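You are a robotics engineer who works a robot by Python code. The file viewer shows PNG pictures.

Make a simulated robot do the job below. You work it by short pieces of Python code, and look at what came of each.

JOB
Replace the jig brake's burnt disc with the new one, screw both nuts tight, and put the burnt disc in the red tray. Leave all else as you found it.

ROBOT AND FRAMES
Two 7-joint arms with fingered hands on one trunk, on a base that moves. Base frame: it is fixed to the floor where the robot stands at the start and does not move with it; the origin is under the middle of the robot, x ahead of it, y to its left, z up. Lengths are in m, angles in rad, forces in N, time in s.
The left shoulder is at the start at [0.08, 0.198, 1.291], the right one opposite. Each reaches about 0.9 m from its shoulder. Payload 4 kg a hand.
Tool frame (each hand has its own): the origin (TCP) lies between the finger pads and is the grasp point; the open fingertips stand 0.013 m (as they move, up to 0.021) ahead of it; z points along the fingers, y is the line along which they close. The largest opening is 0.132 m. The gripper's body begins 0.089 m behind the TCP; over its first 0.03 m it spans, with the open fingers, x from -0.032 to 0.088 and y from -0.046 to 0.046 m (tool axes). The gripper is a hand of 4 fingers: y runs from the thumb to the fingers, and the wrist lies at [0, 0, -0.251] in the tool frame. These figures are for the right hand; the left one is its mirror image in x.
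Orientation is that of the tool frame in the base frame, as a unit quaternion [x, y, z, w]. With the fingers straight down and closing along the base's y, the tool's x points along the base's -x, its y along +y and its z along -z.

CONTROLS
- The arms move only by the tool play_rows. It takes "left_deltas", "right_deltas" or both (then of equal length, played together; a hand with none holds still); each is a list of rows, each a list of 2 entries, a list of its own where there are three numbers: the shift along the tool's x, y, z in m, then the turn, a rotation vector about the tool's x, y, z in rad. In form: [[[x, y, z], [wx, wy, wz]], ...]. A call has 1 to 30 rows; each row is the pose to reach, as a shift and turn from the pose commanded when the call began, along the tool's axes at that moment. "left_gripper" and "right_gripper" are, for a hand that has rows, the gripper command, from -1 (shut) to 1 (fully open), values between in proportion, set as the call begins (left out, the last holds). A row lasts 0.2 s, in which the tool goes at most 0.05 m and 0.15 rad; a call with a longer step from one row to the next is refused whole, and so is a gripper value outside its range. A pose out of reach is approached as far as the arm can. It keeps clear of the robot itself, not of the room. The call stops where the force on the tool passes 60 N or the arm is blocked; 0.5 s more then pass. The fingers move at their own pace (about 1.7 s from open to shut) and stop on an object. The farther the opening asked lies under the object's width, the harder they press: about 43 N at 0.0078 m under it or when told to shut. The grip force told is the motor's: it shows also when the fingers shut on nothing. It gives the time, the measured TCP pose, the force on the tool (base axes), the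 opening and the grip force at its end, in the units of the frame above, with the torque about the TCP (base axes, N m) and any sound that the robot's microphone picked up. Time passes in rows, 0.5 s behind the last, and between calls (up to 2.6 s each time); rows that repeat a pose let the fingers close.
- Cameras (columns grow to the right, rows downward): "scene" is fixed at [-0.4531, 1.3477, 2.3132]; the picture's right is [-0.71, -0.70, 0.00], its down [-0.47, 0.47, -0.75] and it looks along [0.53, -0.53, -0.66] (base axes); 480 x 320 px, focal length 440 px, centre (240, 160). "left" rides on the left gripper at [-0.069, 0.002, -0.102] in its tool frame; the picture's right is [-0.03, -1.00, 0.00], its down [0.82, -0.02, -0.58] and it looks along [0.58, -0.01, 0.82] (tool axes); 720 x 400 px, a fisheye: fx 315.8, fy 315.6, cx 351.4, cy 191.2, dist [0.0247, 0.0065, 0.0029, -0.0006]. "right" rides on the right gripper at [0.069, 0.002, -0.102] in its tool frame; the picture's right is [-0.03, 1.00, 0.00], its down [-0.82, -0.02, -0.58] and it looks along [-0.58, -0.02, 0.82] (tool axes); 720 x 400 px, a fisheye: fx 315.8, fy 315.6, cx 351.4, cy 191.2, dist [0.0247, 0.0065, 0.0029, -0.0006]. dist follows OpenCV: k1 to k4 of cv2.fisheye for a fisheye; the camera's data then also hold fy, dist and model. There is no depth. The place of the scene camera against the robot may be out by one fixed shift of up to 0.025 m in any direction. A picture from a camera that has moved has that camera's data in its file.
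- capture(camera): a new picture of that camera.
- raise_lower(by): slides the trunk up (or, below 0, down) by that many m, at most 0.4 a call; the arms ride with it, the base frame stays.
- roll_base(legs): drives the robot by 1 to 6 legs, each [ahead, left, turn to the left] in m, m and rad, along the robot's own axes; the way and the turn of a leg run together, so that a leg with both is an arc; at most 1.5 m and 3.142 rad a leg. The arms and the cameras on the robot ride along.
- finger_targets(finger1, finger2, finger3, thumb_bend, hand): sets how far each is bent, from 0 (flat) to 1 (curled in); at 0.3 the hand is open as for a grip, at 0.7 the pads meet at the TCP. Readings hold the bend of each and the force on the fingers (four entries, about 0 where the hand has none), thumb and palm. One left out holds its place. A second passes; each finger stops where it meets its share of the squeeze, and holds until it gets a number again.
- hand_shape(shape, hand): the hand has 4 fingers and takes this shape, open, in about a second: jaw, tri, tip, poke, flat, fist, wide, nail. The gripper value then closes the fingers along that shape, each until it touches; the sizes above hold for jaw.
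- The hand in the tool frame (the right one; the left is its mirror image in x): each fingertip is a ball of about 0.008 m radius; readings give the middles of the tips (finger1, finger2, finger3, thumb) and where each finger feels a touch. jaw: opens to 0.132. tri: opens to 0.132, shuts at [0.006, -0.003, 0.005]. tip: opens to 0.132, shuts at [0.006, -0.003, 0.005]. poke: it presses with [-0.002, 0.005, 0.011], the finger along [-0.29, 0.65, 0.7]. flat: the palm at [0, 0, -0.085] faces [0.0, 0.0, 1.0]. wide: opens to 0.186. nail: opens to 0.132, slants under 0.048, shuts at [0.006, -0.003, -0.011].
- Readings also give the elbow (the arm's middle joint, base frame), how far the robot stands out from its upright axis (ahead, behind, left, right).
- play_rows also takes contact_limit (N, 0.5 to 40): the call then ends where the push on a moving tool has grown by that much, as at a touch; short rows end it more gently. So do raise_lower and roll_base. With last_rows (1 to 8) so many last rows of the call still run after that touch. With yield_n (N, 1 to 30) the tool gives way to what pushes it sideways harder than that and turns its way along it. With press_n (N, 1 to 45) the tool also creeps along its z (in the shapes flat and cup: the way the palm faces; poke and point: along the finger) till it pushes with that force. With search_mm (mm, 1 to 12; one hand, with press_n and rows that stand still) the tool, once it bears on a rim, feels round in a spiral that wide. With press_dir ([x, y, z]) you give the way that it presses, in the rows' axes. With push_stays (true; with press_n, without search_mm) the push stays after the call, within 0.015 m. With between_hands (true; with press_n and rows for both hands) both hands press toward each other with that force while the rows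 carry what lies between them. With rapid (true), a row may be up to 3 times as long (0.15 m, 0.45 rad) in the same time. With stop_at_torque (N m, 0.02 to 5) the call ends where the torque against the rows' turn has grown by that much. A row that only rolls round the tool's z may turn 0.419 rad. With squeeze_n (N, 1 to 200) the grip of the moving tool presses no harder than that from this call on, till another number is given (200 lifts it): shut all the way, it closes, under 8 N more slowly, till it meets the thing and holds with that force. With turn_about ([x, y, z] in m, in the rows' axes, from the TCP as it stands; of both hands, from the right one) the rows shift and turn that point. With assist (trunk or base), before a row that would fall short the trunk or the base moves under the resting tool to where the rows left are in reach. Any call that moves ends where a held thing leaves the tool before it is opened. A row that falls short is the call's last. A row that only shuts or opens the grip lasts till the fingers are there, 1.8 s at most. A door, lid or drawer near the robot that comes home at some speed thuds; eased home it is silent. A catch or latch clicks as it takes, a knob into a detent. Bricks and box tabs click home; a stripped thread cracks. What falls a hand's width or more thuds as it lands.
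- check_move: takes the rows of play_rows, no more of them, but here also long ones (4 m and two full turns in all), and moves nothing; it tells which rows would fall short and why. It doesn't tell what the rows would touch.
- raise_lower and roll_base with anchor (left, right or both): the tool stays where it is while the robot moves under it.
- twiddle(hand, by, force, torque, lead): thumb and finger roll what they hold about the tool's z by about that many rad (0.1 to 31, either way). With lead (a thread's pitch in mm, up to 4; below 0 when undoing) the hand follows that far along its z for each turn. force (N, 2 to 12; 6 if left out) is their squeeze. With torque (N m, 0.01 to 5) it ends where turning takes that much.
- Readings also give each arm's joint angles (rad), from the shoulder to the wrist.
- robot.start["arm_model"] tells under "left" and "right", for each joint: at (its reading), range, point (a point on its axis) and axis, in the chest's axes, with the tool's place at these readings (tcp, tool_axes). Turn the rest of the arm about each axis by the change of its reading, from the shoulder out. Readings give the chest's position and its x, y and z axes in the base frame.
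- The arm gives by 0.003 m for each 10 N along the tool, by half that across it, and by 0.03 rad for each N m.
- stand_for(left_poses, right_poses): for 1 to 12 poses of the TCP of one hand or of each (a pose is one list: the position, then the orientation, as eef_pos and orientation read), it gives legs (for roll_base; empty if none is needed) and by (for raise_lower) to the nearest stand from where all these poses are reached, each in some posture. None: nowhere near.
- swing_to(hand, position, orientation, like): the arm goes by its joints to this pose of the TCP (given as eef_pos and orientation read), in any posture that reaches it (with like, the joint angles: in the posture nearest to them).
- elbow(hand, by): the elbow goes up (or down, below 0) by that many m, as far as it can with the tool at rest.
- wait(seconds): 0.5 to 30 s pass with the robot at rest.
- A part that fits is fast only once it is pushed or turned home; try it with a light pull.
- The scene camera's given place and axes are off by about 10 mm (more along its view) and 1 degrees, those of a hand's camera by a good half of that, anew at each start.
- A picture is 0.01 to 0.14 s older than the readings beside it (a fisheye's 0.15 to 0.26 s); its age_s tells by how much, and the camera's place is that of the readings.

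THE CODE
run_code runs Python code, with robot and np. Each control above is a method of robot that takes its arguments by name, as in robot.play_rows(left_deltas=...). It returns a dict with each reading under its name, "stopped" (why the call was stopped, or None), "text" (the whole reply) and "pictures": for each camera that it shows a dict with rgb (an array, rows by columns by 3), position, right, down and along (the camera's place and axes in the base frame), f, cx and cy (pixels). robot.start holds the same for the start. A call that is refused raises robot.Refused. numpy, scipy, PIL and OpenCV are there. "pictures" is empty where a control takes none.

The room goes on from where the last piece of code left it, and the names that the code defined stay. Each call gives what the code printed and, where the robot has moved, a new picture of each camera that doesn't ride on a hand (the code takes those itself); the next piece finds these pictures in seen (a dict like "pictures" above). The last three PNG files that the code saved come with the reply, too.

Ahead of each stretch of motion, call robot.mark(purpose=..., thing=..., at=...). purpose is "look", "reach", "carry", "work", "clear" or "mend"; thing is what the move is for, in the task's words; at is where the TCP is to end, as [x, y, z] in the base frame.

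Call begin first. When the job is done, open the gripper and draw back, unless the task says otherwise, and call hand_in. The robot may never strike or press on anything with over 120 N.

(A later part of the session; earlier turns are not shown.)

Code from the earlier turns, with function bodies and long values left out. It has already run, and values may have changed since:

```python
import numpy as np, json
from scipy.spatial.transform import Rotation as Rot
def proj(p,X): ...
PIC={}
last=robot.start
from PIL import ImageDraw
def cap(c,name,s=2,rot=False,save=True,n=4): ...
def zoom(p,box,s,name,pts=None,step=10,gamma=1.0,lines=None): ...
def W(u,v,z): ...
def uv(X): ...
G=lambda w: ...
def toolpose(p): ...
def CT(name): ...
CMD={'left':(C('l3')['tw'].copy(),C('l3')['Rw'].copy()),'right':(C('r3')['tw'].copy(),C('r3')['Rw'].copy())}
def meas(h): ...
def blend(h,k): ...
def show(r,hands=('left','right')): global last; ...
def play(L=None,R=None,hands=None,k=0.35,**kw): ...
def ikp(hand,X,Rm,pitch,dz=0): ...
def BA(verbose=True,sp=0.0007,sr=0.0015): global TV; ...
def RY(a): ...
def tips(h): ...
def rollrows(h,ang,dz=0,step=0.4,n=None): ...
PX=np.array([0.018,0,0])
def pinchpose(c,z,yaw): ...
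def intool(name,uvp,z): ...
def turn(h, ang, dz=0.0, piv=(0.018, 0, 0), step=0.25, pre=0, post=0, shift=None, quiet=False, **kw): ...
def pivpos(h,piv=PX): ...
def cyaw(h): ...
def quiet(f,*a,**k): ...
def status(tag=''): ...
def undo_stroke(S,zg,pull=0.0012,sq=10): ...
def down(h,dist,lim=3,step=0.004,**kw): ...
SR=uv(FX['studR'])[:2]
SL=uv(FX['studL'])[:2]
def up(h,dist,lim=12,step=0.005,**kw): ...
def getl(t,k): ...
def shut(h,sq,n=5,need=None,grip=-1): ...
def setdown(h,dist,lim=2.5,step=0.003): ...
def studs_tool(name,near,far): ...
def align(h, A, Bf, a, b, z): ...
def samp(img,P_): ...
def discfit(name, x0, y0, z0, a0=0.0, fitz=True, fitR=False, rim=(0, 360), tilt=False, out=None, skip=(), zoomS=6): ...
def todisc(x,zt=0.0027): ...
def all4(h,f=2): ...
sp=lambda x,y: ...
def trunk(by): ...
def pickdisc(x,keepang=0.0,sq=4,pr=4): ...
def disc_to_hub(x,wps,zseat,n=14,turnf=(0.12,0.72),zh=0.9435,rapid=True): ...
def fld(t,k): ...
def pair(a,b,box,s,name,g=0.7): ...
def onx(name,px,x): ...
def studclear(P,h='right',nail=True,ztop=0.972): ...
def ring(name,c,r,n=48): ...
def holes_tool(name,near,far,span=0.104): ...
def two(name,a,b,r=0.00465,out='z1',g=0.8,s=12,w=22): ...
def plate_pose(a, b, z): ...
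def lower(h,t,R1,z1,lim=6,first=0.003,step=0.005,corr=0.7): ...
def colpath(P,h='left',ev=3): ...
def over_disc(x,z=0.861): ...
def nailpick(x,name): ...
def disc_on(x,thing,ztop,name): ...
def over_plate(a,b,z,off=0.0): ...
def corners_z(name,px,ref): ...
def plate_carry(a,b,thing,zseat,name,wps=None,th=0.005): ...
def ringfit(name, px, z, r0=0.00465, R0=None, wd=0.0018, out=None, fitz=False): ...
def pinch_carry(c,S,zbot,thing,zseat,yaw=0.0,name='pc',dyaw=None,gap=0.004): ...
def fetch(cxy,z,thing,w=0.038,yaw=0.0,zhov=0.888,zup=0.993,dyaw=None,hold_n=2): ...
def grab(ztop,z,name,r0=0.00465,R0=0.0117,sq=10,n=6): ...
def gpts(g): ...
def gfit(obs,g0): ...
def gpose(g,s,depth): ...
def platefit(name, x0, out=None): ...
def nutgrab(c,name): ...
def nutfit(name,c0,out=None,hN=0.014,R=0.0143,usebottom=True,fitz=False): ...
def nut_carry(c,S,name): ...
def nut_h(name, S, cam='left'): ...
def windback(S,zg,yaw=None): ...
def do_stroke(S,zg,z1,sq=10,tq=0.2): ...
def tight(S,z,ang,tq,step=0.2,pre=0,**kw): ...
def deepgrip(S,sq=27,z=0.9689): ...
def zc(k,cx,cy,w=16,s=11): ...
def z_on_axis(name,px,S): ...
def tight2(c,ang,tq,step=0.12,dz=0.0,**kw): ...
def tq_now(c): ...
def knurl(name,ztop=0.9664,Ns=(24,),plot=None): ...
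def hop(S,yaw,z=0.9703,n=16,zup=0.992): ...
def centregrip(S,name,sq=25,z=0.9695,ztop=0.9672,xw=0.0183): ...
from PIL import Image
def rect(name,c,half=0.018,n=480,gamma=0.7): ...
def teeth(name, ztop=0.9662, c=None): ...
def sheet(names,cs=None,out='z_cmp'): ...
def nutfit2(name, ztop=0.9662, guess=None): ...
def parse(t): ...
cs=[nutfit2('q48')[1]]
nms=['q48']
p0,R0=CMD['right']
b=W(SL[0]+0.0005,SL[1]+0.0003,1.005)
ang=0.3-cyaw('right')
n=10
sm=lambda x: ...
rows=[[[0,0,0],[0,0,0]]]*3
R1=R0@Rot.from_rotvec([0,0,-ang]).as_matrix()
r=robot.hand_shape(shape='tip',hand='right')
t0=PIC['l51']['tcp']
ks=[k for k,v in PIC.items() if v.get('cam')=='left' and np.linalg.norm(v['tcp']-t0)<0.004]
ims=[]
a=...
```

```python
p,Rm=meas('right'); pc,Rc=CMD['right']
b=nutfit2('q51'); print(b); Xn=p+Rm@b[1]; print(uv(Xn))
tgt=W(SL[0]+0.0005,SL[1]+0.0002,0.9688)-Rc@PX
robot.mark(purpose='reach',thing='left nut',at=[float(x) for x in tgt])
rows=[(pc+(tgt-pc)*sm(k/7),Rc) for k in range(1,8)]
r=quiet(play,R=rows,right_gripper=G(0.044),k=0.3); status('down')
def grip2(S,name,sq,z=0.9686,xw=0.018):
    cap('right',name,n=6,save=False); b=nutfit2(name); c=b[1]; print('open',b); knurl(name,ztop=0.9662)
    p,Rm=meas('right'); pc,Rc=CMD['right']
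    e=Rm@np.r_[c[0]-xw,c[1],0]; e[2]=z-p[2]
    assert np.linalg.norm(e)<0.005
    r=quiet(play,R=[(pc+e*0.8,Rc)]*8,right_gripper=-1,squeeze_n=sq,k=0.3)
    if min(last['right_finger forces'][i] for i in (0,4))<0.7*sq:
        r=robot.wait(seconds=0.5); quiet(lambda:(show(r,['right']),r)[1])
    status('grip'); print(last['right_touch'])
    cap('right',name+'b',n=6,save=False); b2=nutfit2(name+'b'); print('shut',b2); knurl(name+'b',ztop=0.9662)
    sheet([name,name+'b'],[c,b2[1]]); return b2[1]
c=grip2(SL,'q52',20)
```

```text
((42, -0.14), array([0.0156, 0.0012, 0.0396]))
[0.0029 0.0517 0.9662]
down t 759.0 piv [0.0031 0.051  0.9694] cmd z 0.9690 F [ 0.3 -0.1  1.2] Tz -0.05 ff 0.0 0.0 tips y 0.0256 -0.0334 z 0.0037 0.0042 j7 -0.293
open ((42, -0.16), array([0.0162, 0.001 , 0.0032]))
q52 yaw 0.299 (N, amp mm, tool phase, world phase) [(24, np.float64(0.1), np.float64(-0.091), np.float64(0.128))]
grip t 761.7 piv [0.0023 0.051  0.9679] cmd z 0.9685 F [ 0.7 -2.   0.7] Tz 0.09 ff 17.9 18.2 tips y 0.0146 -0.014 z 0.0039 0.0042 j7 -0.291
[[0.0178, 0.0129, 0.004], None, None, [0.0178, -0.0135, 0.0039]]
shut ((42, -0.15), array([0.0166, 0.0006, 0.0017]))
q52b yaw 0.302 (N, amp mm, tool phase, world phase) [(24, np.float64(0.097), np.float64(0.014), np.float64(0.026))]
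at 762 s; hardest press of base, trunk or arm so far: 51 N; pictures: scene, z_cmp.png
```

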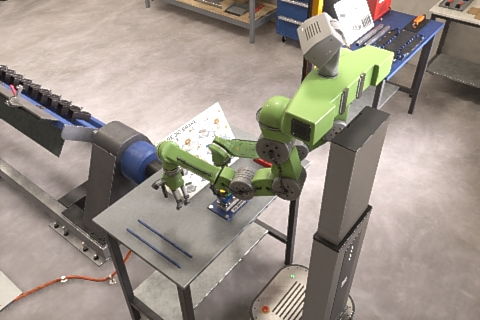

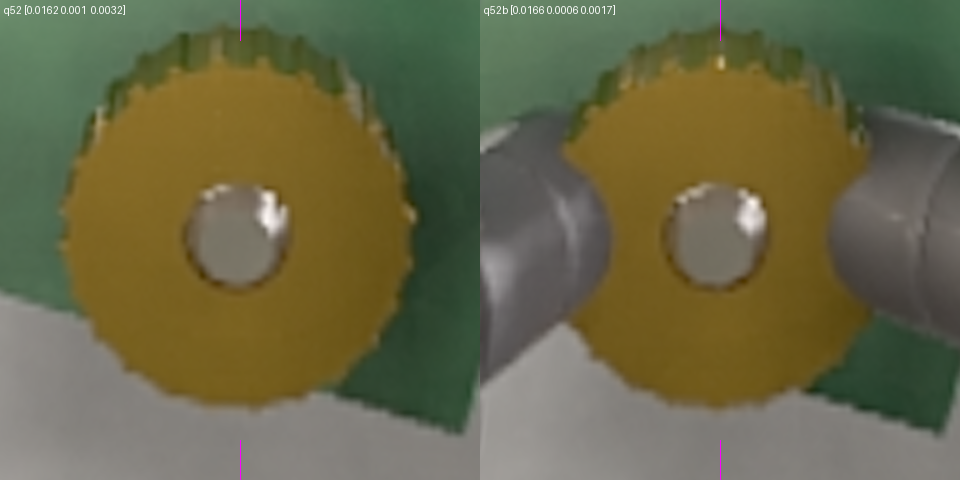

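```python
robot.mark(purpose='work',thing='left nut',at=[float(x) for x in meas('right')[0]])
pc,Rc=CMD['right']; up=np.array([0,0,1.0])
r=quiet(play,R=[(pc+up*d,Rc) for d in (0.0007,0.0014,0.002,0.0025,0.0025,0.0025)],k=0); status('pull'); print(r['stopped'],last['right_touch'])
cap('right','q53',n=6,save=False); b=nutfit2('q53'); print(b); knurl('q53',ztop=0.9662)
sheet(['q52b','q53'],[c,b[1]])
```

```text
pull t 762.9 piv [0.0022 0.0505 0.9683] cmd z 0.9710 F [ 1.2 -0.4 -5.3] Tz 0.02 ff 16.6 18.3 tips y 0.0146 -0.0136 z 0.0039 0.0048 j7 -0.295
None [[0.0186, 0.0136, 0.0042], None, None, [0.0177, -0.0131, 0.0042]]
((42, -0.17), array([0.0166, 0.0006, 0.0022]))
q53 yaw 0.303 (N, amp mm, tool phase, world phase) [(24, np.float64(0.106), np.float64(0.02), np.float64(0.02))]
at 763 s; hardest press of base, trunk or arm so far: 51 N; pictures: scene, z_cmp.png
```

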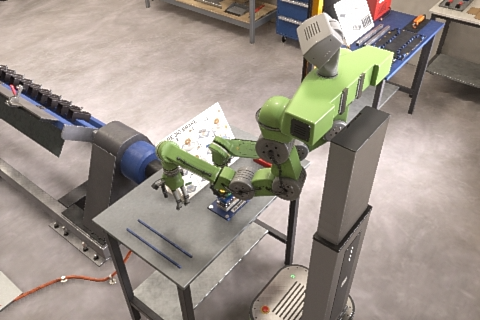

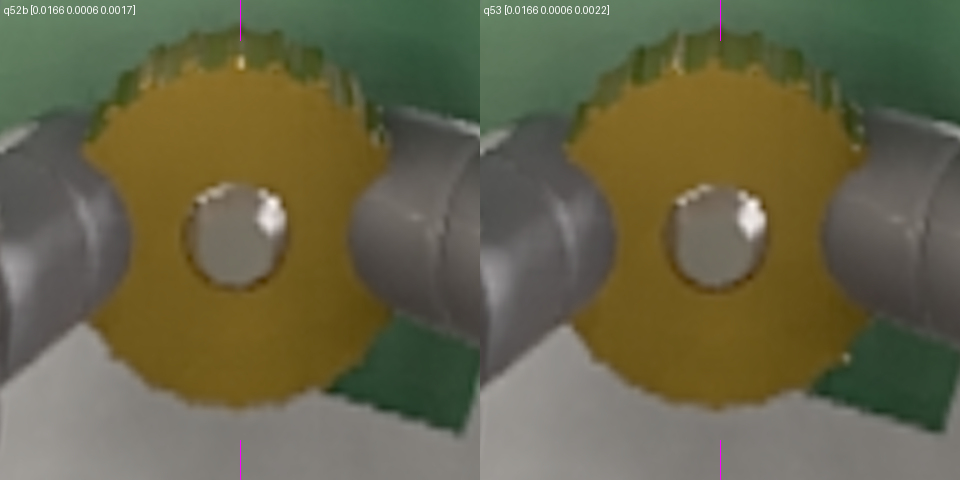

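```python
robot.mark(purpose='reach',thing='right nut',at=[float(x) for x in W(*SR,0.969)-CMD['right'][1]@PX])
r=hop((SR[0]+0.0003,SR[1]+0.001),0.3,z=0.9688,n=11)
c=grip2(SR,'q54',20)
```

```text
hop t 767.9 piv [ 0.0037 -0.0533  0.9679] cmd z 0.9686 F [-0.2 -0.2 -0.8] Tz 0.00 ff 0.0 0.0 tips y 0.0298 -0.0303 z 0.0052 0.0059 j7 -0.525
open ((42, -0.12), array([0.0173, 0.0009, 0.0017]))
q54 yaw 0.300 (N, amp mm, tool phase, world phase) [(24, np.float64(0.106), np.float64(-0.045), np.float64(0.083))]
grip t 772.2 piv [ 0.0039 -0.0533  0.9677] cmd z 0.9687 F [ 2.   0.5 -0. ] Tz 0.08 ff 16.5 18.5 tips y 0.0184 -0.0165 z 0.0034 0.0051 j7 -0.527
[[0.0178, 0.0137, 0.004], None, None, [0.019, -0.0126, 0.0048]]
shut ((42, -0.09), array([0.0169, 0.0006, 0.0015]))
q54b yaw 0.302 (N, amp mm, tool phase, world phase) [(24, np.float64(0.084), np.float64(-0.048), np.float64(0.089))]
at 772 s; hardest press of base, trunk or arm so far: 51 N; pictures: scene, z_cmp.png
```

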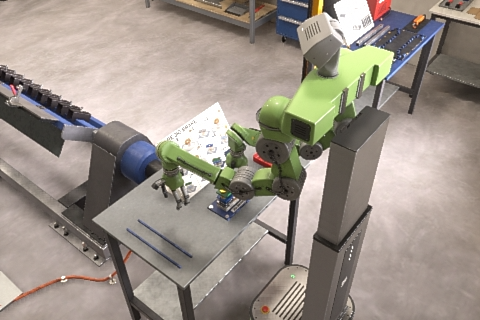

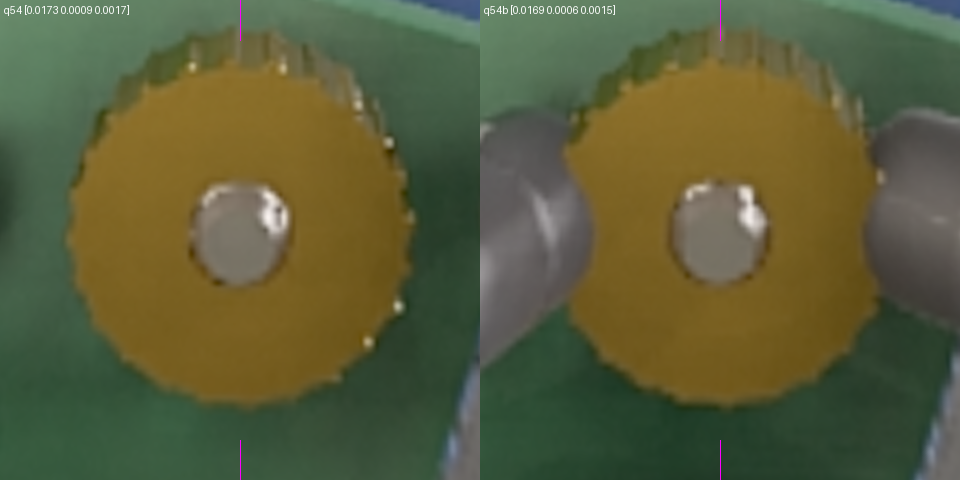

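```python
robot.mark(purpose='work',thing='right nut',at=[float(x) for x in meas('right')[0]])
cs=[c]; nms=['q54b']
for nm,an in (('q55',-0.26),('q56',-0.13)):
    r=tight2(np.r_[cs[-1][:2],0],an,0.30,step=0.087,contact_limit=10,post=2)
    cap('right',nm,n=6,save=False); b=nutfit2(nm); print(b,last['right_touch'])
    if b is None or r['stopped']: break
    cs.append(b[1]); nms.append(nm); knurl(nm,ztop=0.9662)
    if abs(b[1][0]-0.0175)>0.002: break
sheet(nms,cs)
```

```text
None [] yaw 0.04 torque about nut 0.07
 tight t 774.1 piv [ 0.0021 -0.0512  0.9687] cmd z 0.9688 F [1.8 6.9 0.1] Tz 0.07 ff 15.6 19.5 tips y 0.018 -0.0165 z 0.0041 0.0051 j7 -0.291
((42, -0.12), array([0.0193, 0.0003, 0.0026])) [[0.0203, 0.0141, 0.0041], None, None, [0.0186, -0.0126, 0.0057]]
q55 yaw 0.047 (N, amp mm, tool phase, world phase) [(24, np.float64(0.074), np.float64(-0.029), np.float64(0.076))]
None [] yaw -0.09 torque about nut 0.19
 tight t 775.5 piv [ 0.0035 -0.0503  0.9692] cmd z 0.9689 F [ 4.2  8.6 -0.1] Tz 0.18 ff 14.8 21.7 tips y 0.018 -0.0168 z 0.0041 0.0048 j7 -0.171
((42, -0.2), array([0.0198, 0.0002, 0.0032])) [[0.0205, 0.0127, 0.0041], None, None, [0.0192, -0.0132, 0.0047]]
q56 yaw -0.080 (N, amp mm, tool phase, world phase) [(24, np.float64(0.088), np.float64(0.111), np.float64(0.071))]
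at 775 s; hardest press of base, trunk or arm so far: 51 N; pictures: scene, z_cmp.png
```

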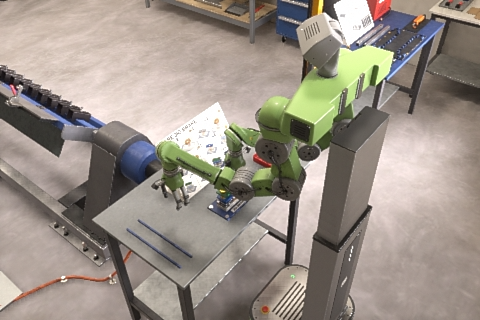

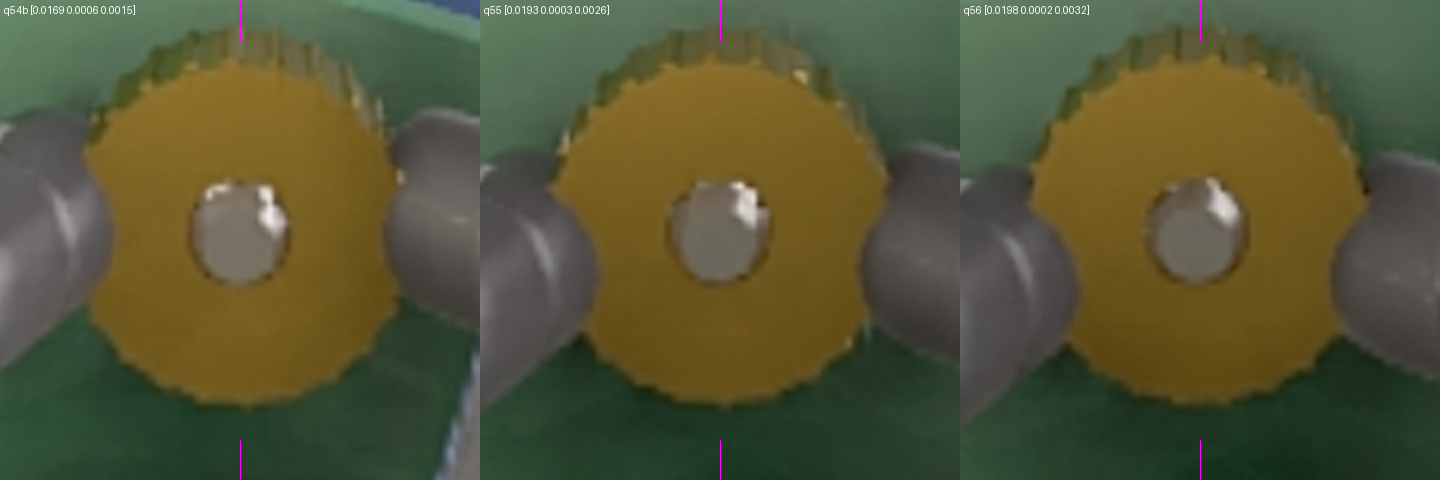

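```python
robot.mark(purpose='mend',thing='left nut',at=[float(x) for x in W(*SL,0.969)])
r=hop((SL[0]+0.0003,SL[1]+0.0003),-1.6,z=0.9688,n=12)
c=grip2(SL,'q57',14)
```

```text
hop t 780.3 piv [0.0022 0.0508 0.9687] cmd z 0.9691 F [ 0.5 -0.1 -0.4] Tz -0.02 ff 0.1 0.0 tips y 0.0294 -0.03 z 0.0056 0.0049 j7 1.429
open ((42, -0.09), array([ 0.016 , -0.0001,  0.0028]))
q57 yaw -1.601 (N, amp mm, tool phase, world phase) [(24, np.float64(0.064), np.float64(-0.082), np.float64(0.052))]
grip t 783.1 piv [0.0036 0.0507 0.9677] cmd z 0.9686 F [ 0.3 -1.   0.2] Tz -0.02 ff 10.2 11.3 tips y 0.0152 -0.0155 z 0.0034 0.0039 j7 1.431
[[0.019, 0.0121, 0.004], None, None, [0.0184, -0.0129, 0.0041]]
shut ((42, -0.15), array([0.0163, 0.0001, 0.0018]))
q57b yaw -1.600 (N, amp mm, tool phase, world phase) [(24, np.float64(0.062), np.float64(-0.02), np.float64(0.252))]
at 783 s; hardest press of base, trunk or arm so far: 51 N; pictures: scene, z_cmp.png
```

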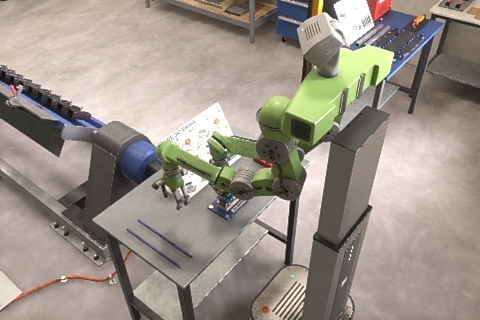

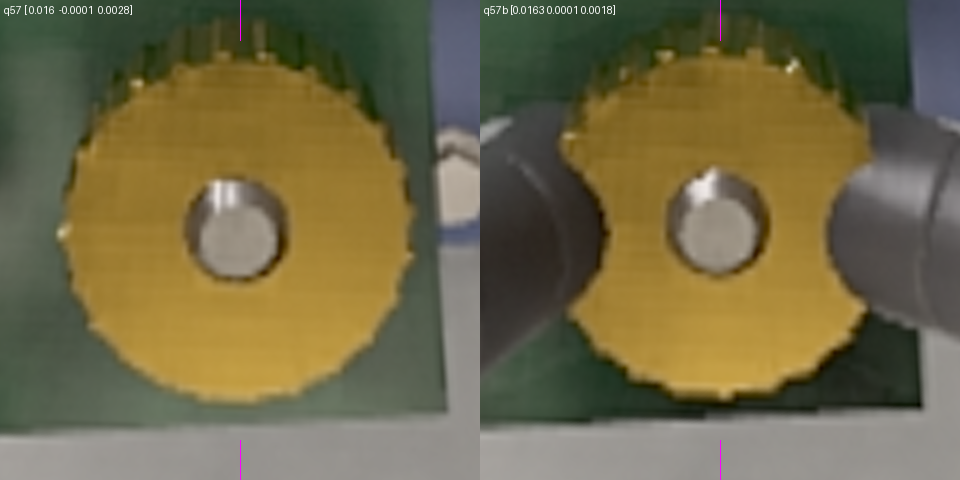

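```python
def nutc(name,ztop=0.9662):
    # centre from the stud hole (robust against the dark background)
    p,Rm=toolpose(PIC[name]); z=p[2]-ztop; c=np.array([0.0178,0,z])
    for it in range(2):
        a=rect(name,c,half=0.009,n=180,gamma=1.0); ch=(a[...,0]-a[...,2])/(a.sum(2)+20)
        ref=np.percentile(ch,75); m=(ch<0.55*ref)
        from scipy import ndimage as ni
        m=ni.binary_opening(m,iterations=3); lab,n=ni.label(m); best=None
        for i in range(1,n+1):
            ys,xs=np.where(lab==i)
            if ys.min()==0 or xs.min()==0 or ys.max()==179 or xs.max()==179: continue
            if best is None or len(ys)>best[0]: best=(len(ys),ys.mean(),xs.mean())
        if best is None: return None
        c[0]+=(89.5-best[1])*0.018/179; c[1]+=(best[2]-89.5)*0.018/179
    return c
for k in ('q52','q52b','q54b','q56','q57','q57b'): print(k,nutc(k),nutfit2(k)[1])
robot.mark(purpose='mend',thing='left nut',at=[float(x) for x in meas('right')[0]])
cs=[nutc('q57b')]; nms=['q57b']
for nm,an in (('q58',0.2),('q59',0.13),('q60',0.13)):
    r=tight2(np.array([0.0178,0,0]),an,0.45,step=0.07,contact_limit=10,post=2)
    cap('right',nm,n=6,save=False); cc=nutc(nm); print(cc,last['right_touch'])
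    if cc is None or r['stopped']: break
    cs.append(cc); nms.append(nm); knurl(nm,ztop=0.9662)
    if abs(cc[0]-0.018)>0.002: break
sheet(nms,cs)
```

```text
q52 [0.0167 0.0009 0.0032] [0.0162 0.001  0.0032]
q52b [0.0172 0.0004 0.0017] [0.0166 0.0006 0.0017]
q54b [0.0176 0.0006 0.0015] [0.0169 0.0006 0.0015]
q56 [0.0206 0.     0.0032] [0.0198 0.0002 0.0032]
q57 [ 0.0169 -0.0005  0.0028] [ 0.016  -0.0001  0.0028]
q57b [ 0.0178 -0.0003  0.0018] [0.0163 0.0001 0.0018]
None [] yaw -1.40 torque about nut -0.23
 tight t 784.6 piv [0.0039 0.0505 0.9683] cmd z 0.9686 F [ 0.1 -0.3  0. ] Tz -0.23 ff 12.8 14.0 tips y 0.0152 -0.0153 z 0.0034 0.0037 j7 1.251
[ 0.0173 -0.0001  0.0024] [[0.0189, 0.0135, 0.0038], None, None, [0.0197, -0.0142, 0.0039]]
q58 yaw -1.405 (N, amp mm, tool phase, world phase) [(24, np.float64(0.042), np.float64(-0.107), np.float64(0.01))]
None [] yaw -1.27 torque about nut -0.26
 tight t 785.9 piv [0.0027 0.0506 0.9689] cmd z 0.9686 F [-1.6 -1.4 -0.1] Tz -0.27 ff 12.7 15.0 tips y 0.0152 -0.014 z 0.0034 0.0038 j7 1.14
[ 0.0174 -0.      0.0031] [[0.0194, 0.0131, 0.0038], None, None, [0.0186, -0.0131, 0.0036]]
q59 yaw -1.278 (N, amp mm, tool phase, world phase) [(24, np.float64(0.05), np.float64(-0.073), np.float64(0.105))]
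None [] yaw -1.14 torque about nut -0.23
 tight t 787.2 piv [0.0039 0.0507 0.9676] cmd z 0.9686 F [-1.5 -0.9  0.3] Tz -0.22 ff 13.2 14.7 tips y 0.0152 -0.0149 z 0.0034 0.0047 j7 1.021
[0.0177 0.0002 0.0018] [[0.0186, 0.0137, 0.0044], None, None, [0.0181, -0.0132, 0.0044]]
q60 yaw -1.150 (N, amp mm, tool phase, world phase) [(24, np.float64(0.034), np.float64(-0.099), np.float64(0.258))]
at 787 s; hardest press of base, trunk or arm so far: 51 N; pictures: scene, z_cmp.png
```

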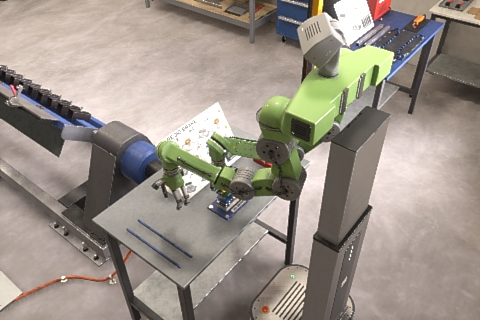

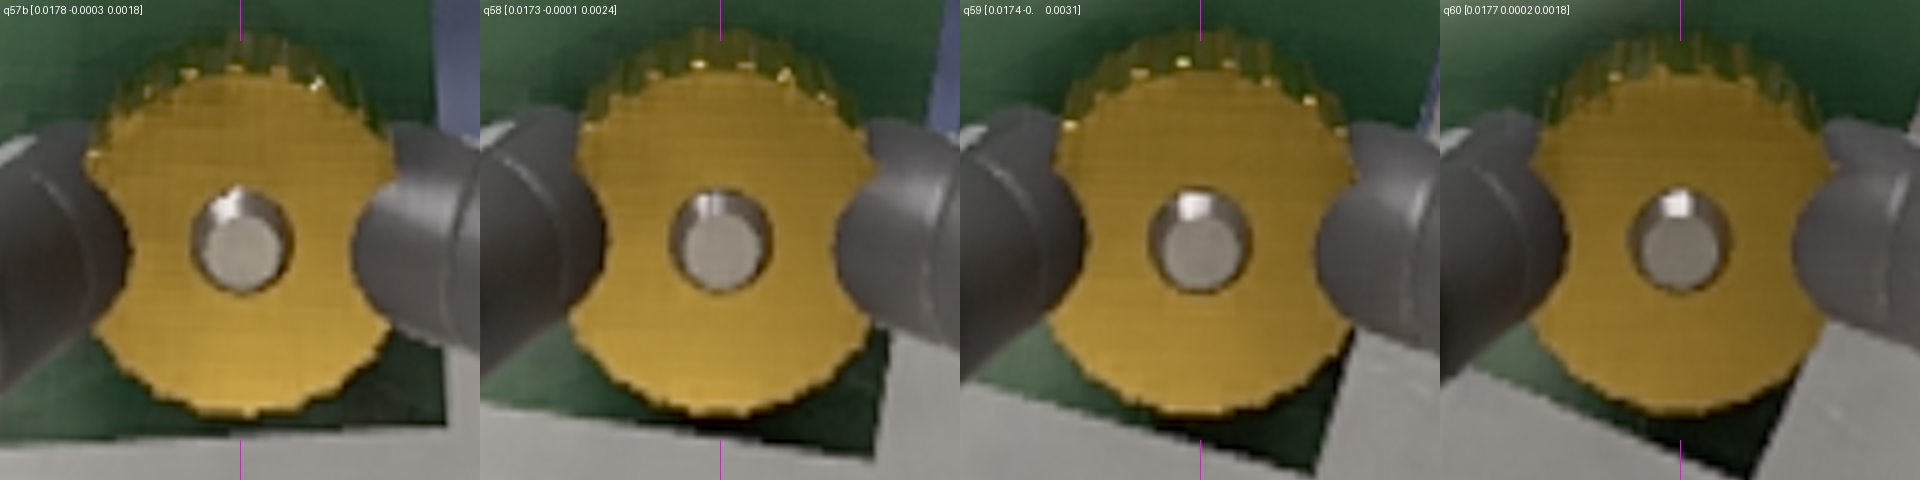

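```python
cs=[nutc('q60')]; nms=['q60']
for nm,an in (('q61',0.65),('q62',0.65)):
    cc=cs[-1]; p,Rm=meas('right')
    r=tight2(np.array([0.0178,0,0]),an,0.45,step=0.16,contact_limit=10,post=1,dz=0.0001)
    cap('right',nm,n=6,save=False); cc=nutc(nm); print(cc,last['right_touch'])
    if cc is None or r['stopped']: break
    cs.append(cc); nms.append(nm); knurl(nm,ztop=0.9662)
    if abs(cc[0]-0.018)>0.002: break
sheet(nms,cs)
```

```text
None [] yaw -0.49 torque about nut -0.17
 tight t 789.1 piv [0.0033 0.0507 0.9694] cmd z 0.9686 F [-1.3 -1.3 -0.1] Tz -0.17 ff 13.4 12.1 tips y 0.0154 -0.0154 z 0.0037 0.0048 j7 0.419
[0.0169 0.0008 0.0035] [[0.019, 0.0139, 0.0036], None, None, [0.018, -0.0125, 0.0037]]
q61 yaw -0.496 (N, amp mm, tool phase, world phase) [(24, np.float64(0.096), np.float64(0.089), np.float64(0.2))]
None [] yaw 0.16 torque about nut -0.14
 tight t 791.0 piv [0.0029 0.0508 0.9687] cmd z 0.9685 F [-2.2  1.1  1.2] Tz -0.14 ff 13.7 11.2 tips y 0.0154 -0.0142 z 0.0037 0.0043 j7 -0.195
[0.0173 0.0012 0.0025] [[0.0198, 0.0139, 0.0042], None, None, [0.0181, -0.0127, 0.004]]
q62 yaw 0.158 (N, amp mm, tool phase, world phase) [(24, np.float64(0.109), np.float64(0.101), np.float64(0.057))]
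at 791 s; hardest press of base, trunk or arm so far: 51 N; pictures: scene, z_cmp.png
```

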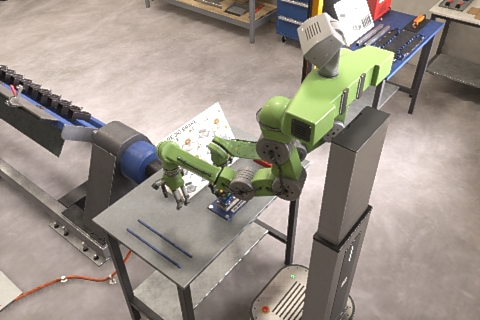

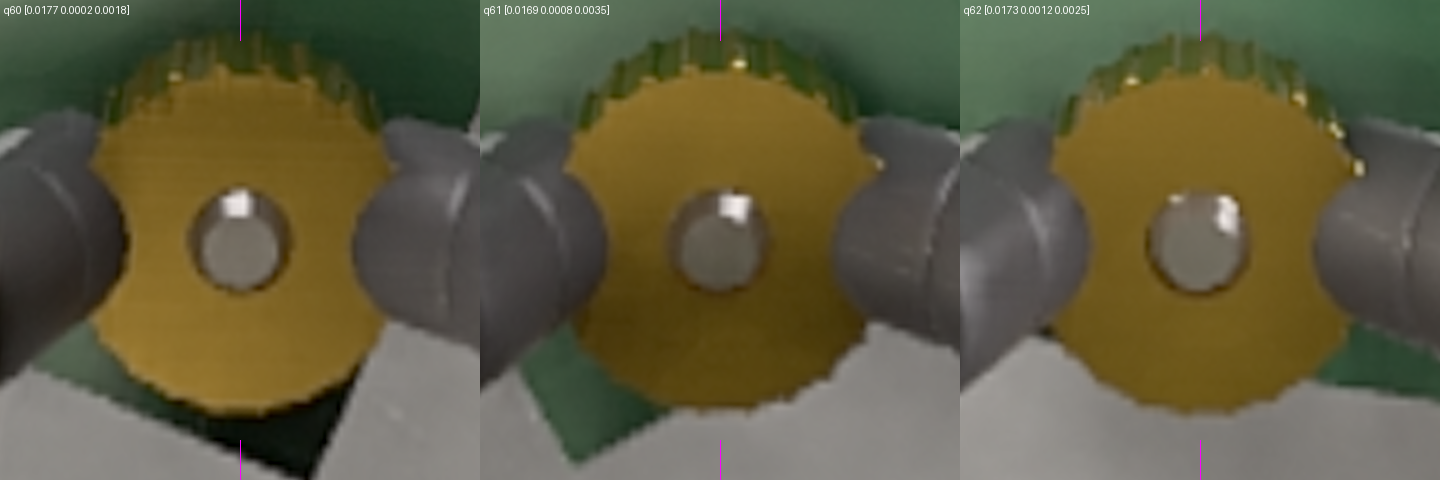

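```python
robot.mark(purpose='work',thing='left nut',at=[float(x) for x in meas('right')[0]])
def tstep(nm,an,cc,tq=0.45,gain=0.7,**kw):
    # turn about the nut; shift the aim so that the pinch line stays on the nut's middle and the side force goes
    p,Rm=meas('right'); F=np.array(last.get('right_mean force',last['right_force'])); Ft=Rm.T@F
    sh=Rm@np.array([gain*(cc[0]-0.0183),np.clip(Ft[1]*0.0002,-0.001,0.001),0]); sh[2]=0
    r=tight2(np.array([cc[0],cc[1],0]),an,tq,step=0.13,contact_limit=10,post=2,dz=-0.0001,shift=sh,**kw)
    cap('right',nm,n=6,save=False); c2=nutc(nm); Ft=meas('right')[1].T@np.array(last.get('right_mean force',last['right_force']))
    print('   nut',c2,'F tool',Ft.round(1),last['right_touch']); knurl(nm,ztop=0.9662)
    return r,c2
cs=[nutc('q62')]; nms=['q62']
for nm,an in (('q63',-0.65),('q64',-0.65)):
    r,cc=tstep(nm,an,cs[-1],right_gripper=-1,squeeze_n=20)
    if cc is None or r['stopped']: break
    cs.append(cc); nms.append(nm)
    if abs(cc[0]-0.018)>0.002: break
sheet(nms,cs)
```

```text
None [] yaw -0.49 torque about nut 0.15
 tight t 793.1 piv [0.0033 0.0501 0.9687] cmd z 0.9686 F [ 0.7 -0.2  0.1] Tz 0.15 ff 17.1 18.8 tips y 0.0156 -0.0141 z 0.004 0.0042 j7 0.403
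   nut [0.0166 0.0008 0.0027] F tool [-0.1 -0.7 -0.1] [[0.0186, 0.0141, 0.004], None, None, [0.0173, -0.0114, 0.0039]]
q63 yaw -0.482 (N, amp mm, tool phase, world phase) [(24, np.float64(0.114), np.float64(0.04), np.float64(0.002))]
None [] yaw -1.14 torque about nut 0.25
 tight t 794.9 piv [0.003  0.0496 0.9682] cmd z 0.9686 F [ 2.1 -2.5  0.2] Tz 0.25 ff 18.0 21.5 tips y 0.0156 -0.0136 z 0.004 0.0039 j7 1.007
   nut [0.0171 0.0002 0.0024] F tool [-0.9 -3.1 -0.2] [[0.018, 0.0137, 0.0045], None, None, [0.0165, -0.0131, 0.0041]]
q64 yaw -1.137 (N, amp mm, tool phase, world phase) [(24, np.float64(0.056), np.float64(-0.063), np.float64(0.235))]
at 795 s; hardest press of base, trunk or arm so far: 51 N; pictures: scene, z_cmp.png
```

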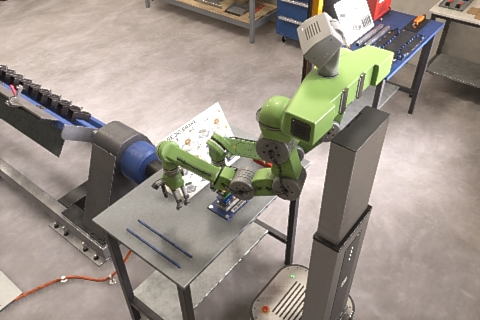

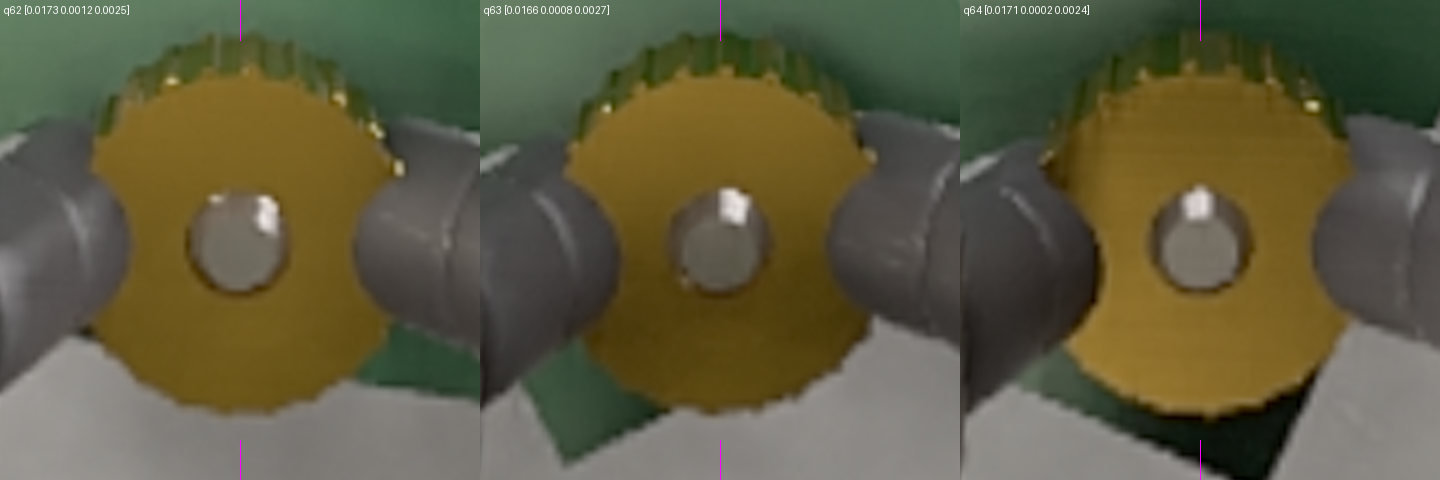

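```python
cs=[nutc('q64')]; nms=['q64']
for nm,an in (('q65',-0.33),('q66',-0.33)):
    r,cc=tstep(nm,an,cs[-1],tq=0.25,right_gripper=-1,squeeze_n=22)
    if cc is None or r['stopped']: break
    cs.append(cc); nms.append(nm)
    if abs(cc[0]-0.018)>0.0016: break
sheet(nms,cs)
```

```text
None [] yaw -1.47 torque about nut 0.30
 tight t 796.4 piv [0.0048 0.0508 0.9683] cmd z 0.9684 F [ 1.3 -2.9  0. ] Tz 0.28 ff 20.0 23.3 tips y 0.0156 -0.0142 z 0.004 0.0039 j7 1.3
   nut [ 0.0177 -0.0002  0.0024] F tool [-1.  -3.1 -0. ] [[0.0178, 0.0122, 0.0042], None, None, [0.0168, -0.0132, 0.0034]]
q65 yaw -1.464 (N, amp mm, tool phase, world phase) [(24, np.float64(0.039), np.float64(-0.081), np.float64(0.188))]
None [] yaw -1.80 torque about nut 0.32
 tight t 797.9 piv [0.0029 0.0508 0.9681] cmd z 0.9683 F [ 0.9 -2.9  1.4] Tz 0.32 ff 21.6 24.7 tips y 0.0156 -0.0142 z 0.004 0.0039 j7 1.597
   nut [ 0.0177 -0.0001  0.0021] F tool [-1.5 -2.6 -1.5] [[0.0179, 0.0142, 0.0039], None, None, [0.0179, -0.0128, 0.0039]]
q66 yaw -1.791 (N, amp mm, tool phase, world phase) [(24, np.float64(0.064), np.float64(-0.119), np.float64(0.161))]
at 798 s; hardest press of base, trunk or arm so far: 51 N; pictures: scene, z_cmp.png
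```

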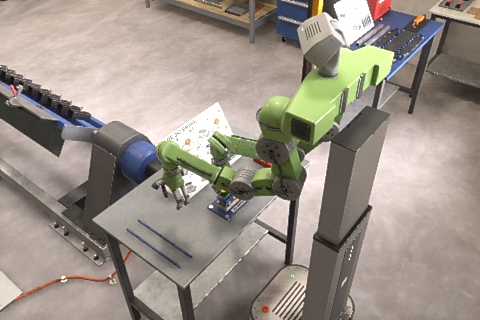

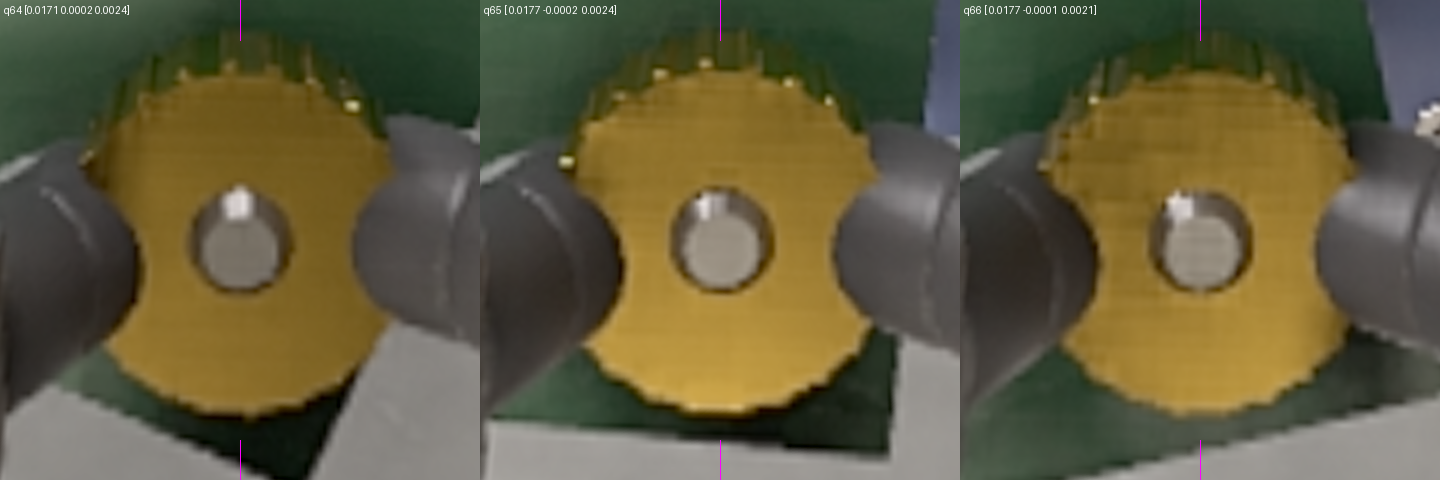

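```python
cs=[nutc('q66')]; nms=['q66']
for nm,an in (('q67',-0.33),('q68',-0.33)):
    r,cc=tstep(nm,an,cs[-1],tq=0.2,right_gripper=-1,squeeze_n=25)
    if cc is None or r['stopped']: break
    cs.append(cc); nms.append(nm)
    if abs(cc[0]-0.0178)>0.0012: break
sheet(nms,cs)
```

```text
None [] yaw -2.13 torque about nut 0.15
 tight t 799.4 piv [0.0029 0.05   0.9679] cmd z 0.9681 F [-0.7 -3.1  0.2] Tz 0.14 ff 22.3 25.3 tips y 0.0156 -0.0141 z 0.004 0.0041 j7 1.899
   nut [ 0.018 -0.     0.002] F tool [-1.  -3.  -0.3] [[0.0177, 0.014, 0.0035], None, None, [0.0191, -0.0127, 0.0037]]
q67 yaw -2.124 (N, amp mm, tool phase, world phase) [(24, np.float64(0.097), np.float64(-0.071), np.float64(0.042))]
stopped in row 5 (right hand): the force on the tool changed by as much as was asked; the commanded pose now lies on the row's line, as far along as the tool got [] yaw -2.42 torque about nut -0.03
 tight t 800.8 piv [0.0088 0.0448 0.9676] cmd z 0.9678 F [ 5.8 -9.1  0.7] Tz -0.03 ff 20.0 21.7 tips y 0.012 -0.0124 z 0.0031 0.0028 j7 2.155
   nut None F tool [-10.7  -1.7  -0.6] [[0.0193, 0.0112, 0.0028], None, None, [0.0192, -0.0112, 0.0035]]
q68 yaw -2.418 (N, amp mm, tool phase, world phase) [(24, np.float64(0.232), np.float64(-0.089), np.float64(0.027))]
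at 801 s; hardest press of base, trunk or arm so far: 51 N; pictures: scene, z_cmp.png
```

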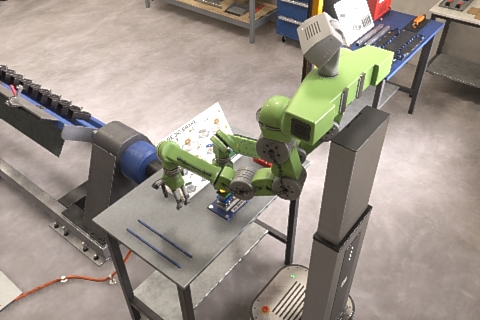

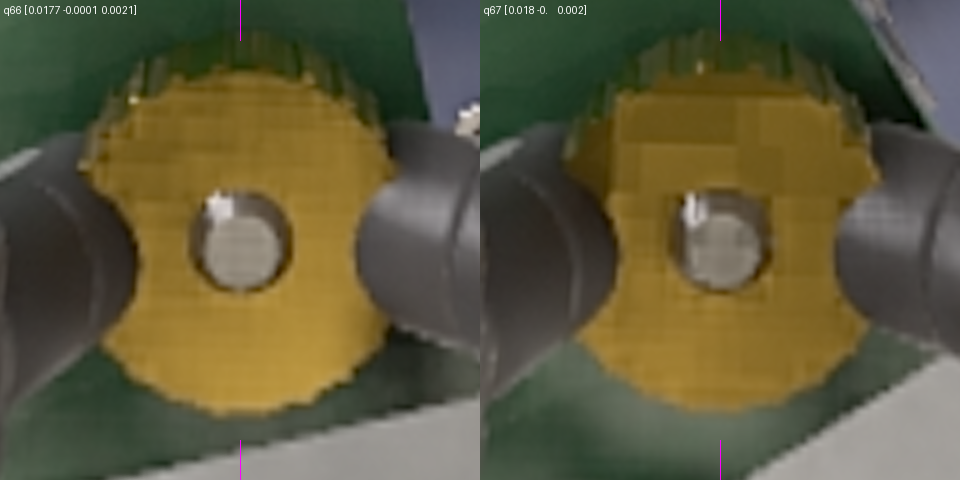

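```python
cap('right','q68c',n=6,save=False)
robot.mark(purpose='clear',thing='left nut',at=[float(x) for x in meas('right')[0]])
r=robot.play_rows(right_deltas=[[[0,0,0],[0,0,0]]]*4,right_gripper=G(0.046)); quiet(lambda:(show(r,['right']),r)[1]); blend('right',1.0); status('open')
print([l for l in r['text'].split('\n') if not l.startswith(('left_','right_'))])
cap('right','q69',n=6,save=False); b=nutfit2('q69'); print(b, nutc('q69')); knurl('q69',ztop=0.9662)
sheet(['q67','q68c','q69'],[nutc('q67'),np.array([0.024,0,0.0015]),b[1]])
```

```text
open t 803.2 piv [0.0078 0.0462 0.9683] cmd z 0.9686 F [ 0.4 -1.1  0.8] Tz 0.02 ff 0.0 0.2 tips y 0.0305 -0.0314 z 0.0054 0.0048 j7 2.154
['time: 803.2', "right joints allow a turn about the tool's z of: [0.873, -5.411]", 'trunk travel left (down, up): [-0.835, 0.005]', 'robot x, y, heading: [0.2065, 0.2776, 0.116]', 'stands out: [0.543, 0.275, 0.427, 0.292]', 'chest position: [0.2059, 0.278, 1.426]', 'chest axes: [[0.9932, 0.1162, -0.0017], [-0.1162, 0.9932, -0.0011], [0.0016, 0.0013, 1.0]]', 'hardest press of base, trunk or arm so far: 51 N', 'stops so far: 2, the hardest at 75 N']
((42, -0.14), array([ 0.0233, -0.0009,  0.0024])) None
q69 yaw -2.418 (N, amp mm, tool phase, world phase) [(24, np.float64(0.234), np.float64(-0.012), np.float64(0.211))]
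at 803 s; hardest press of base, trunk or arm so far: 51 N; pictures: scene, z_cmp.png
```

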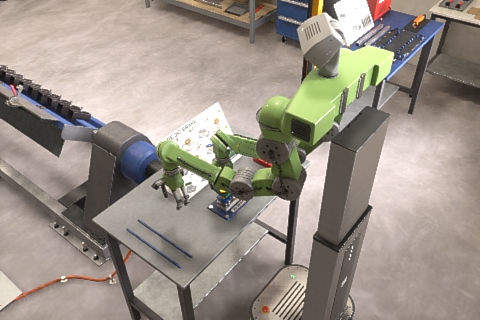

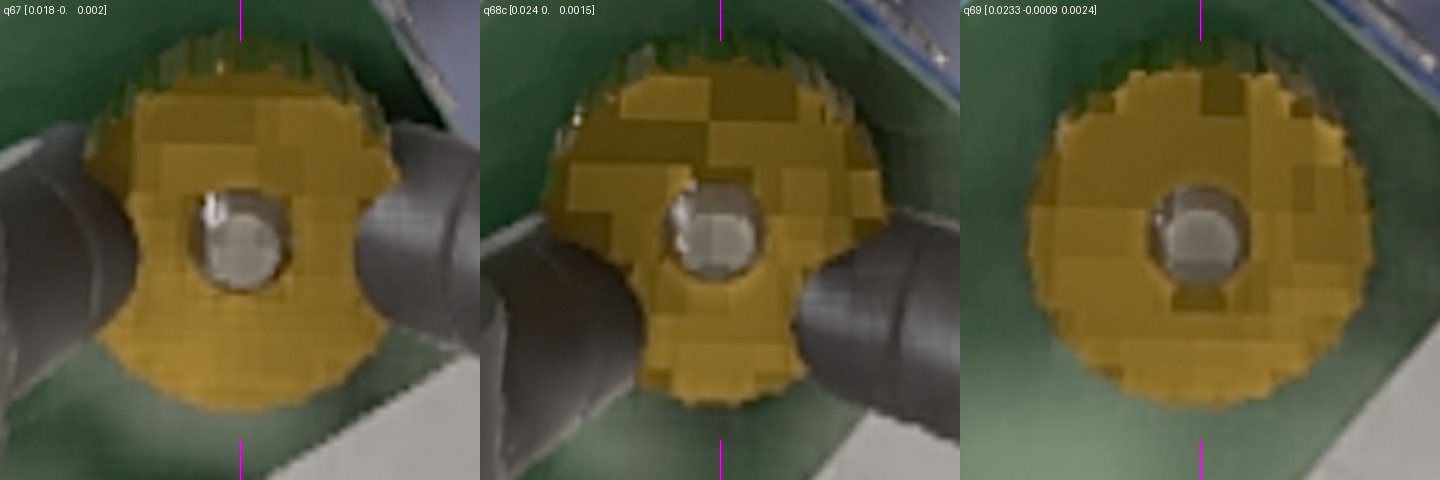

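```python
for k in ['q28','q28b','q29','q30','q31','q32','q54','q54b','q55','q56']:
    try: knurl(k,ztop=0.9662)
    except Exception as e: print(k,e)
nm=['q29','q30','q31','q32']
sheet(nm,[nutc(k) for k in nm]); print([nutc(k) for k in nm])
```

```text
q28 yaw 0.302 (N, amp mm, tool phase, world phase) [(24, np.float64(0.085), np.float64(0.065), np.float64(0.237))]
q28b yaw 0.297 (N, amp mm, tool phase, world phase) [(24, np.float64(0.101), np.float64(0.028), np.float64(0.008))]
q29 yaw -1.015 (N, amp mm, tool phase, world phase) [(24, np.float64(0.055), np.float64(-0.106), np.float64(0.138))]
q30 yaw -1.307 (N, amp mm, tool phase, world phase) [(24, np.float64(0.061), np.float64(0.053), np.float64(0.211))]
q31 yaw -1.707 (N, amp mm, tool phase, world phase) [(24, np.float64(0.053), np.float64(0.003), np.float64(0.123))]
q32 yaw -2.157 (N, amp mm, tool phase, world phase) [(24, np.float64(0.094), np.float64(-0.041), np.float64(0.24))]
q54 yaw 0.300 (N, amp mm, tool phase, world phase) [(24, np.float64(0.106), np.float64(-0.045), np.float64(0.083))]
q54b yaw 0.302 (N, amp mm, tool phase, world phase) [(24, np.float64(0.084), np.float64(-0.048), np.float64(0.089))]
q55 yaw 0.047 (N, amp mm, tool phase, world phase) [(24, np.float64(0.074), np.float64(-0.029), np.float64(0.076))]
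q56 yaw -0.080 (N, amp mm, tool phase, world phase) [(24, np.float64(0.088), np.float64(0.111), np.float64(0.071))]
[array([ 0.0165, -0.0007,  0.0021]), array([ 0.0155, -0.0007,  0.0028]), array([ 0.0151, -0.0008,  0.0024]), array([ 0.015 , -0.0008,  0.0016])]
at 803 s; hardest press of base, trunk or arm so far: 51 N; pictures: z_cmp.png
```

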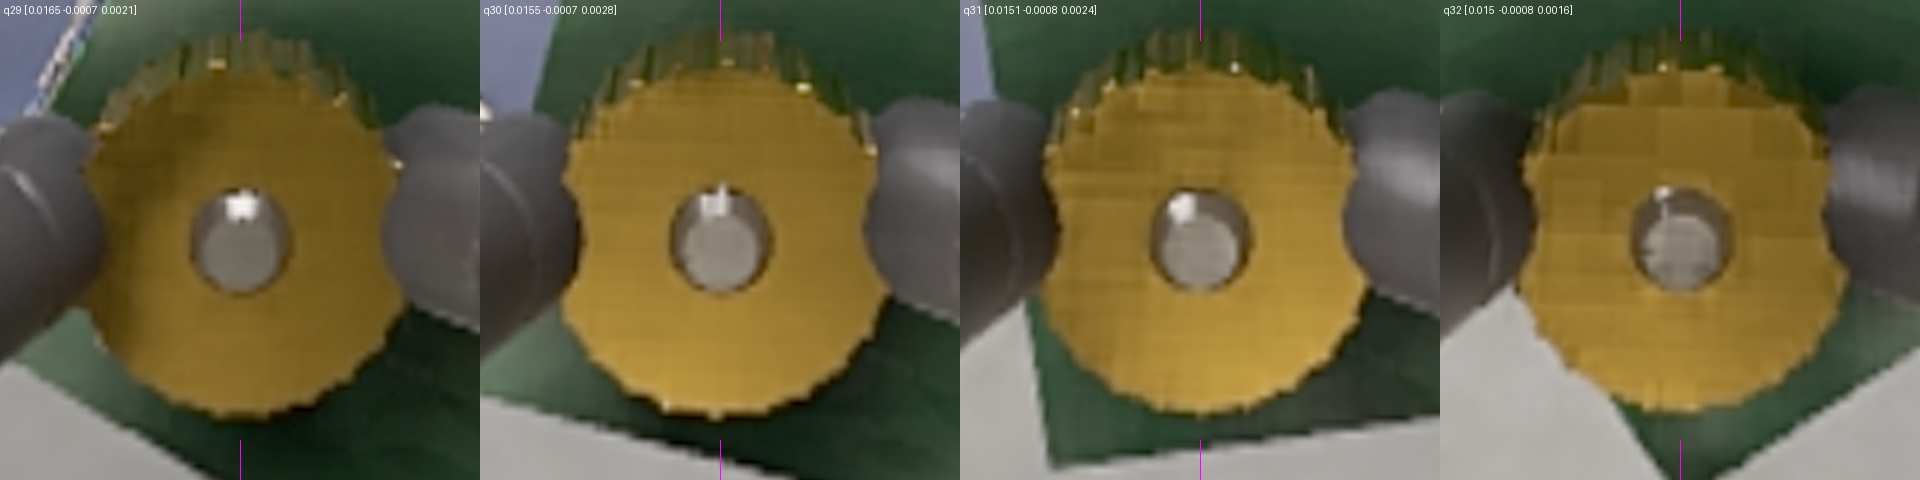

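```python
def polar(name,c=None):
    if c is None: c=nutc(name)
    cam=CT(name); rgb=PIC[name]['rgb']
    A=np.radians(np.arange(0,360,0.25)); S=np.linspace(0.0115,0.0165,80)
    P3=np.stack([c[0]+np.outer(S,np.cos(A)),c[1]+np.outer(S,np.sin(A)),np.full((len(S),len(A)),c[2])],-1).reshape(-1,3)
    q=proj(cam,P3).astype(np.float32); import cv2
    im=cv2.remap(rgb.astype(np.float32),q[:,0].reshape(len(S),len(A)),q[:,1].reshape(len(S),len(A)),cv2.INTER_CUBIC)
    return A,S,im
ims=[]
for k in ['q40','q44','q45','q52','q54','q57','q39','q28']:
    cc=nutc(k)
    if cc is None: cc=nutfit2(k)[1]+[0.0006,0,0]
    A,S,im=polar(k,cc); rb=im[...,0]-im[...,2]; v=(rb/rb[:8].mean(0)).clip(0,1.2); rr=v[20:].mean(0)
    from scipy.ndimage import gaussian_filter1d as gf
    rr=rr-gf(rr,40,mode='wrap'); sp=np.abs(np.fft.rfft(rr)); print(k,{n:int(sp[n]*10) for n in range(20,30)})
    ims.append((255*(np.clip(im[::-1],0,255)/255)**0.6).astype(np.uint8))
Image.fromarray(np.vstack(ims)).save('z_cmp.png')
```

```text
q40 {20: 4, 21: 73, 22: 57, 23: 99, 24: 361, 25: 105, 26: 55, 27: 22, 28: 38, 29: 34}
q44 {20: 23, 21: 11, 22: 42, 23: 126, 24: 322, 25: 53, 26: 40, 27: 22, 28: 31, 29: 32}
q45 {20: 54, 21: 51, 22: 45, 23: 47, 24: 344, 25: 112, 26: 4, 27: 22, 28: 23, 29: 3}
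q52 {20: 35, 21: 32, 22: 37, 23: 90, 24: 323, 25: 58, 26: 54, 27: 11, 28: 5, 29: 14}
q54 {20: 31, 21: 67, 22: 16, 23: 34, 24: 299, 25: 15, 26: 59, 27: 15, 28: 39, 29: 24}
q57 {20: 42, 21: 59, 22: 22, 23: 63, 24: 327, 25: 111, 26: 5, 27: 21, 28: 22, 29: 30}
q39 {20: 47, 21: 52, 22: 33, 23: 26, 24: 351, 25: 126, 26: 39, 27: 18, 28: 17, 29: 35}
q28 {20: 6, 21: 60, 22: 31, 23: 58, 24: 325, 25: 37, 26: 50, 27: 12, 28: 5, 29: 19}
at 803 s; hardest press of base, trunk or arm so far: 51 N; pictures: z_cmp.png
```

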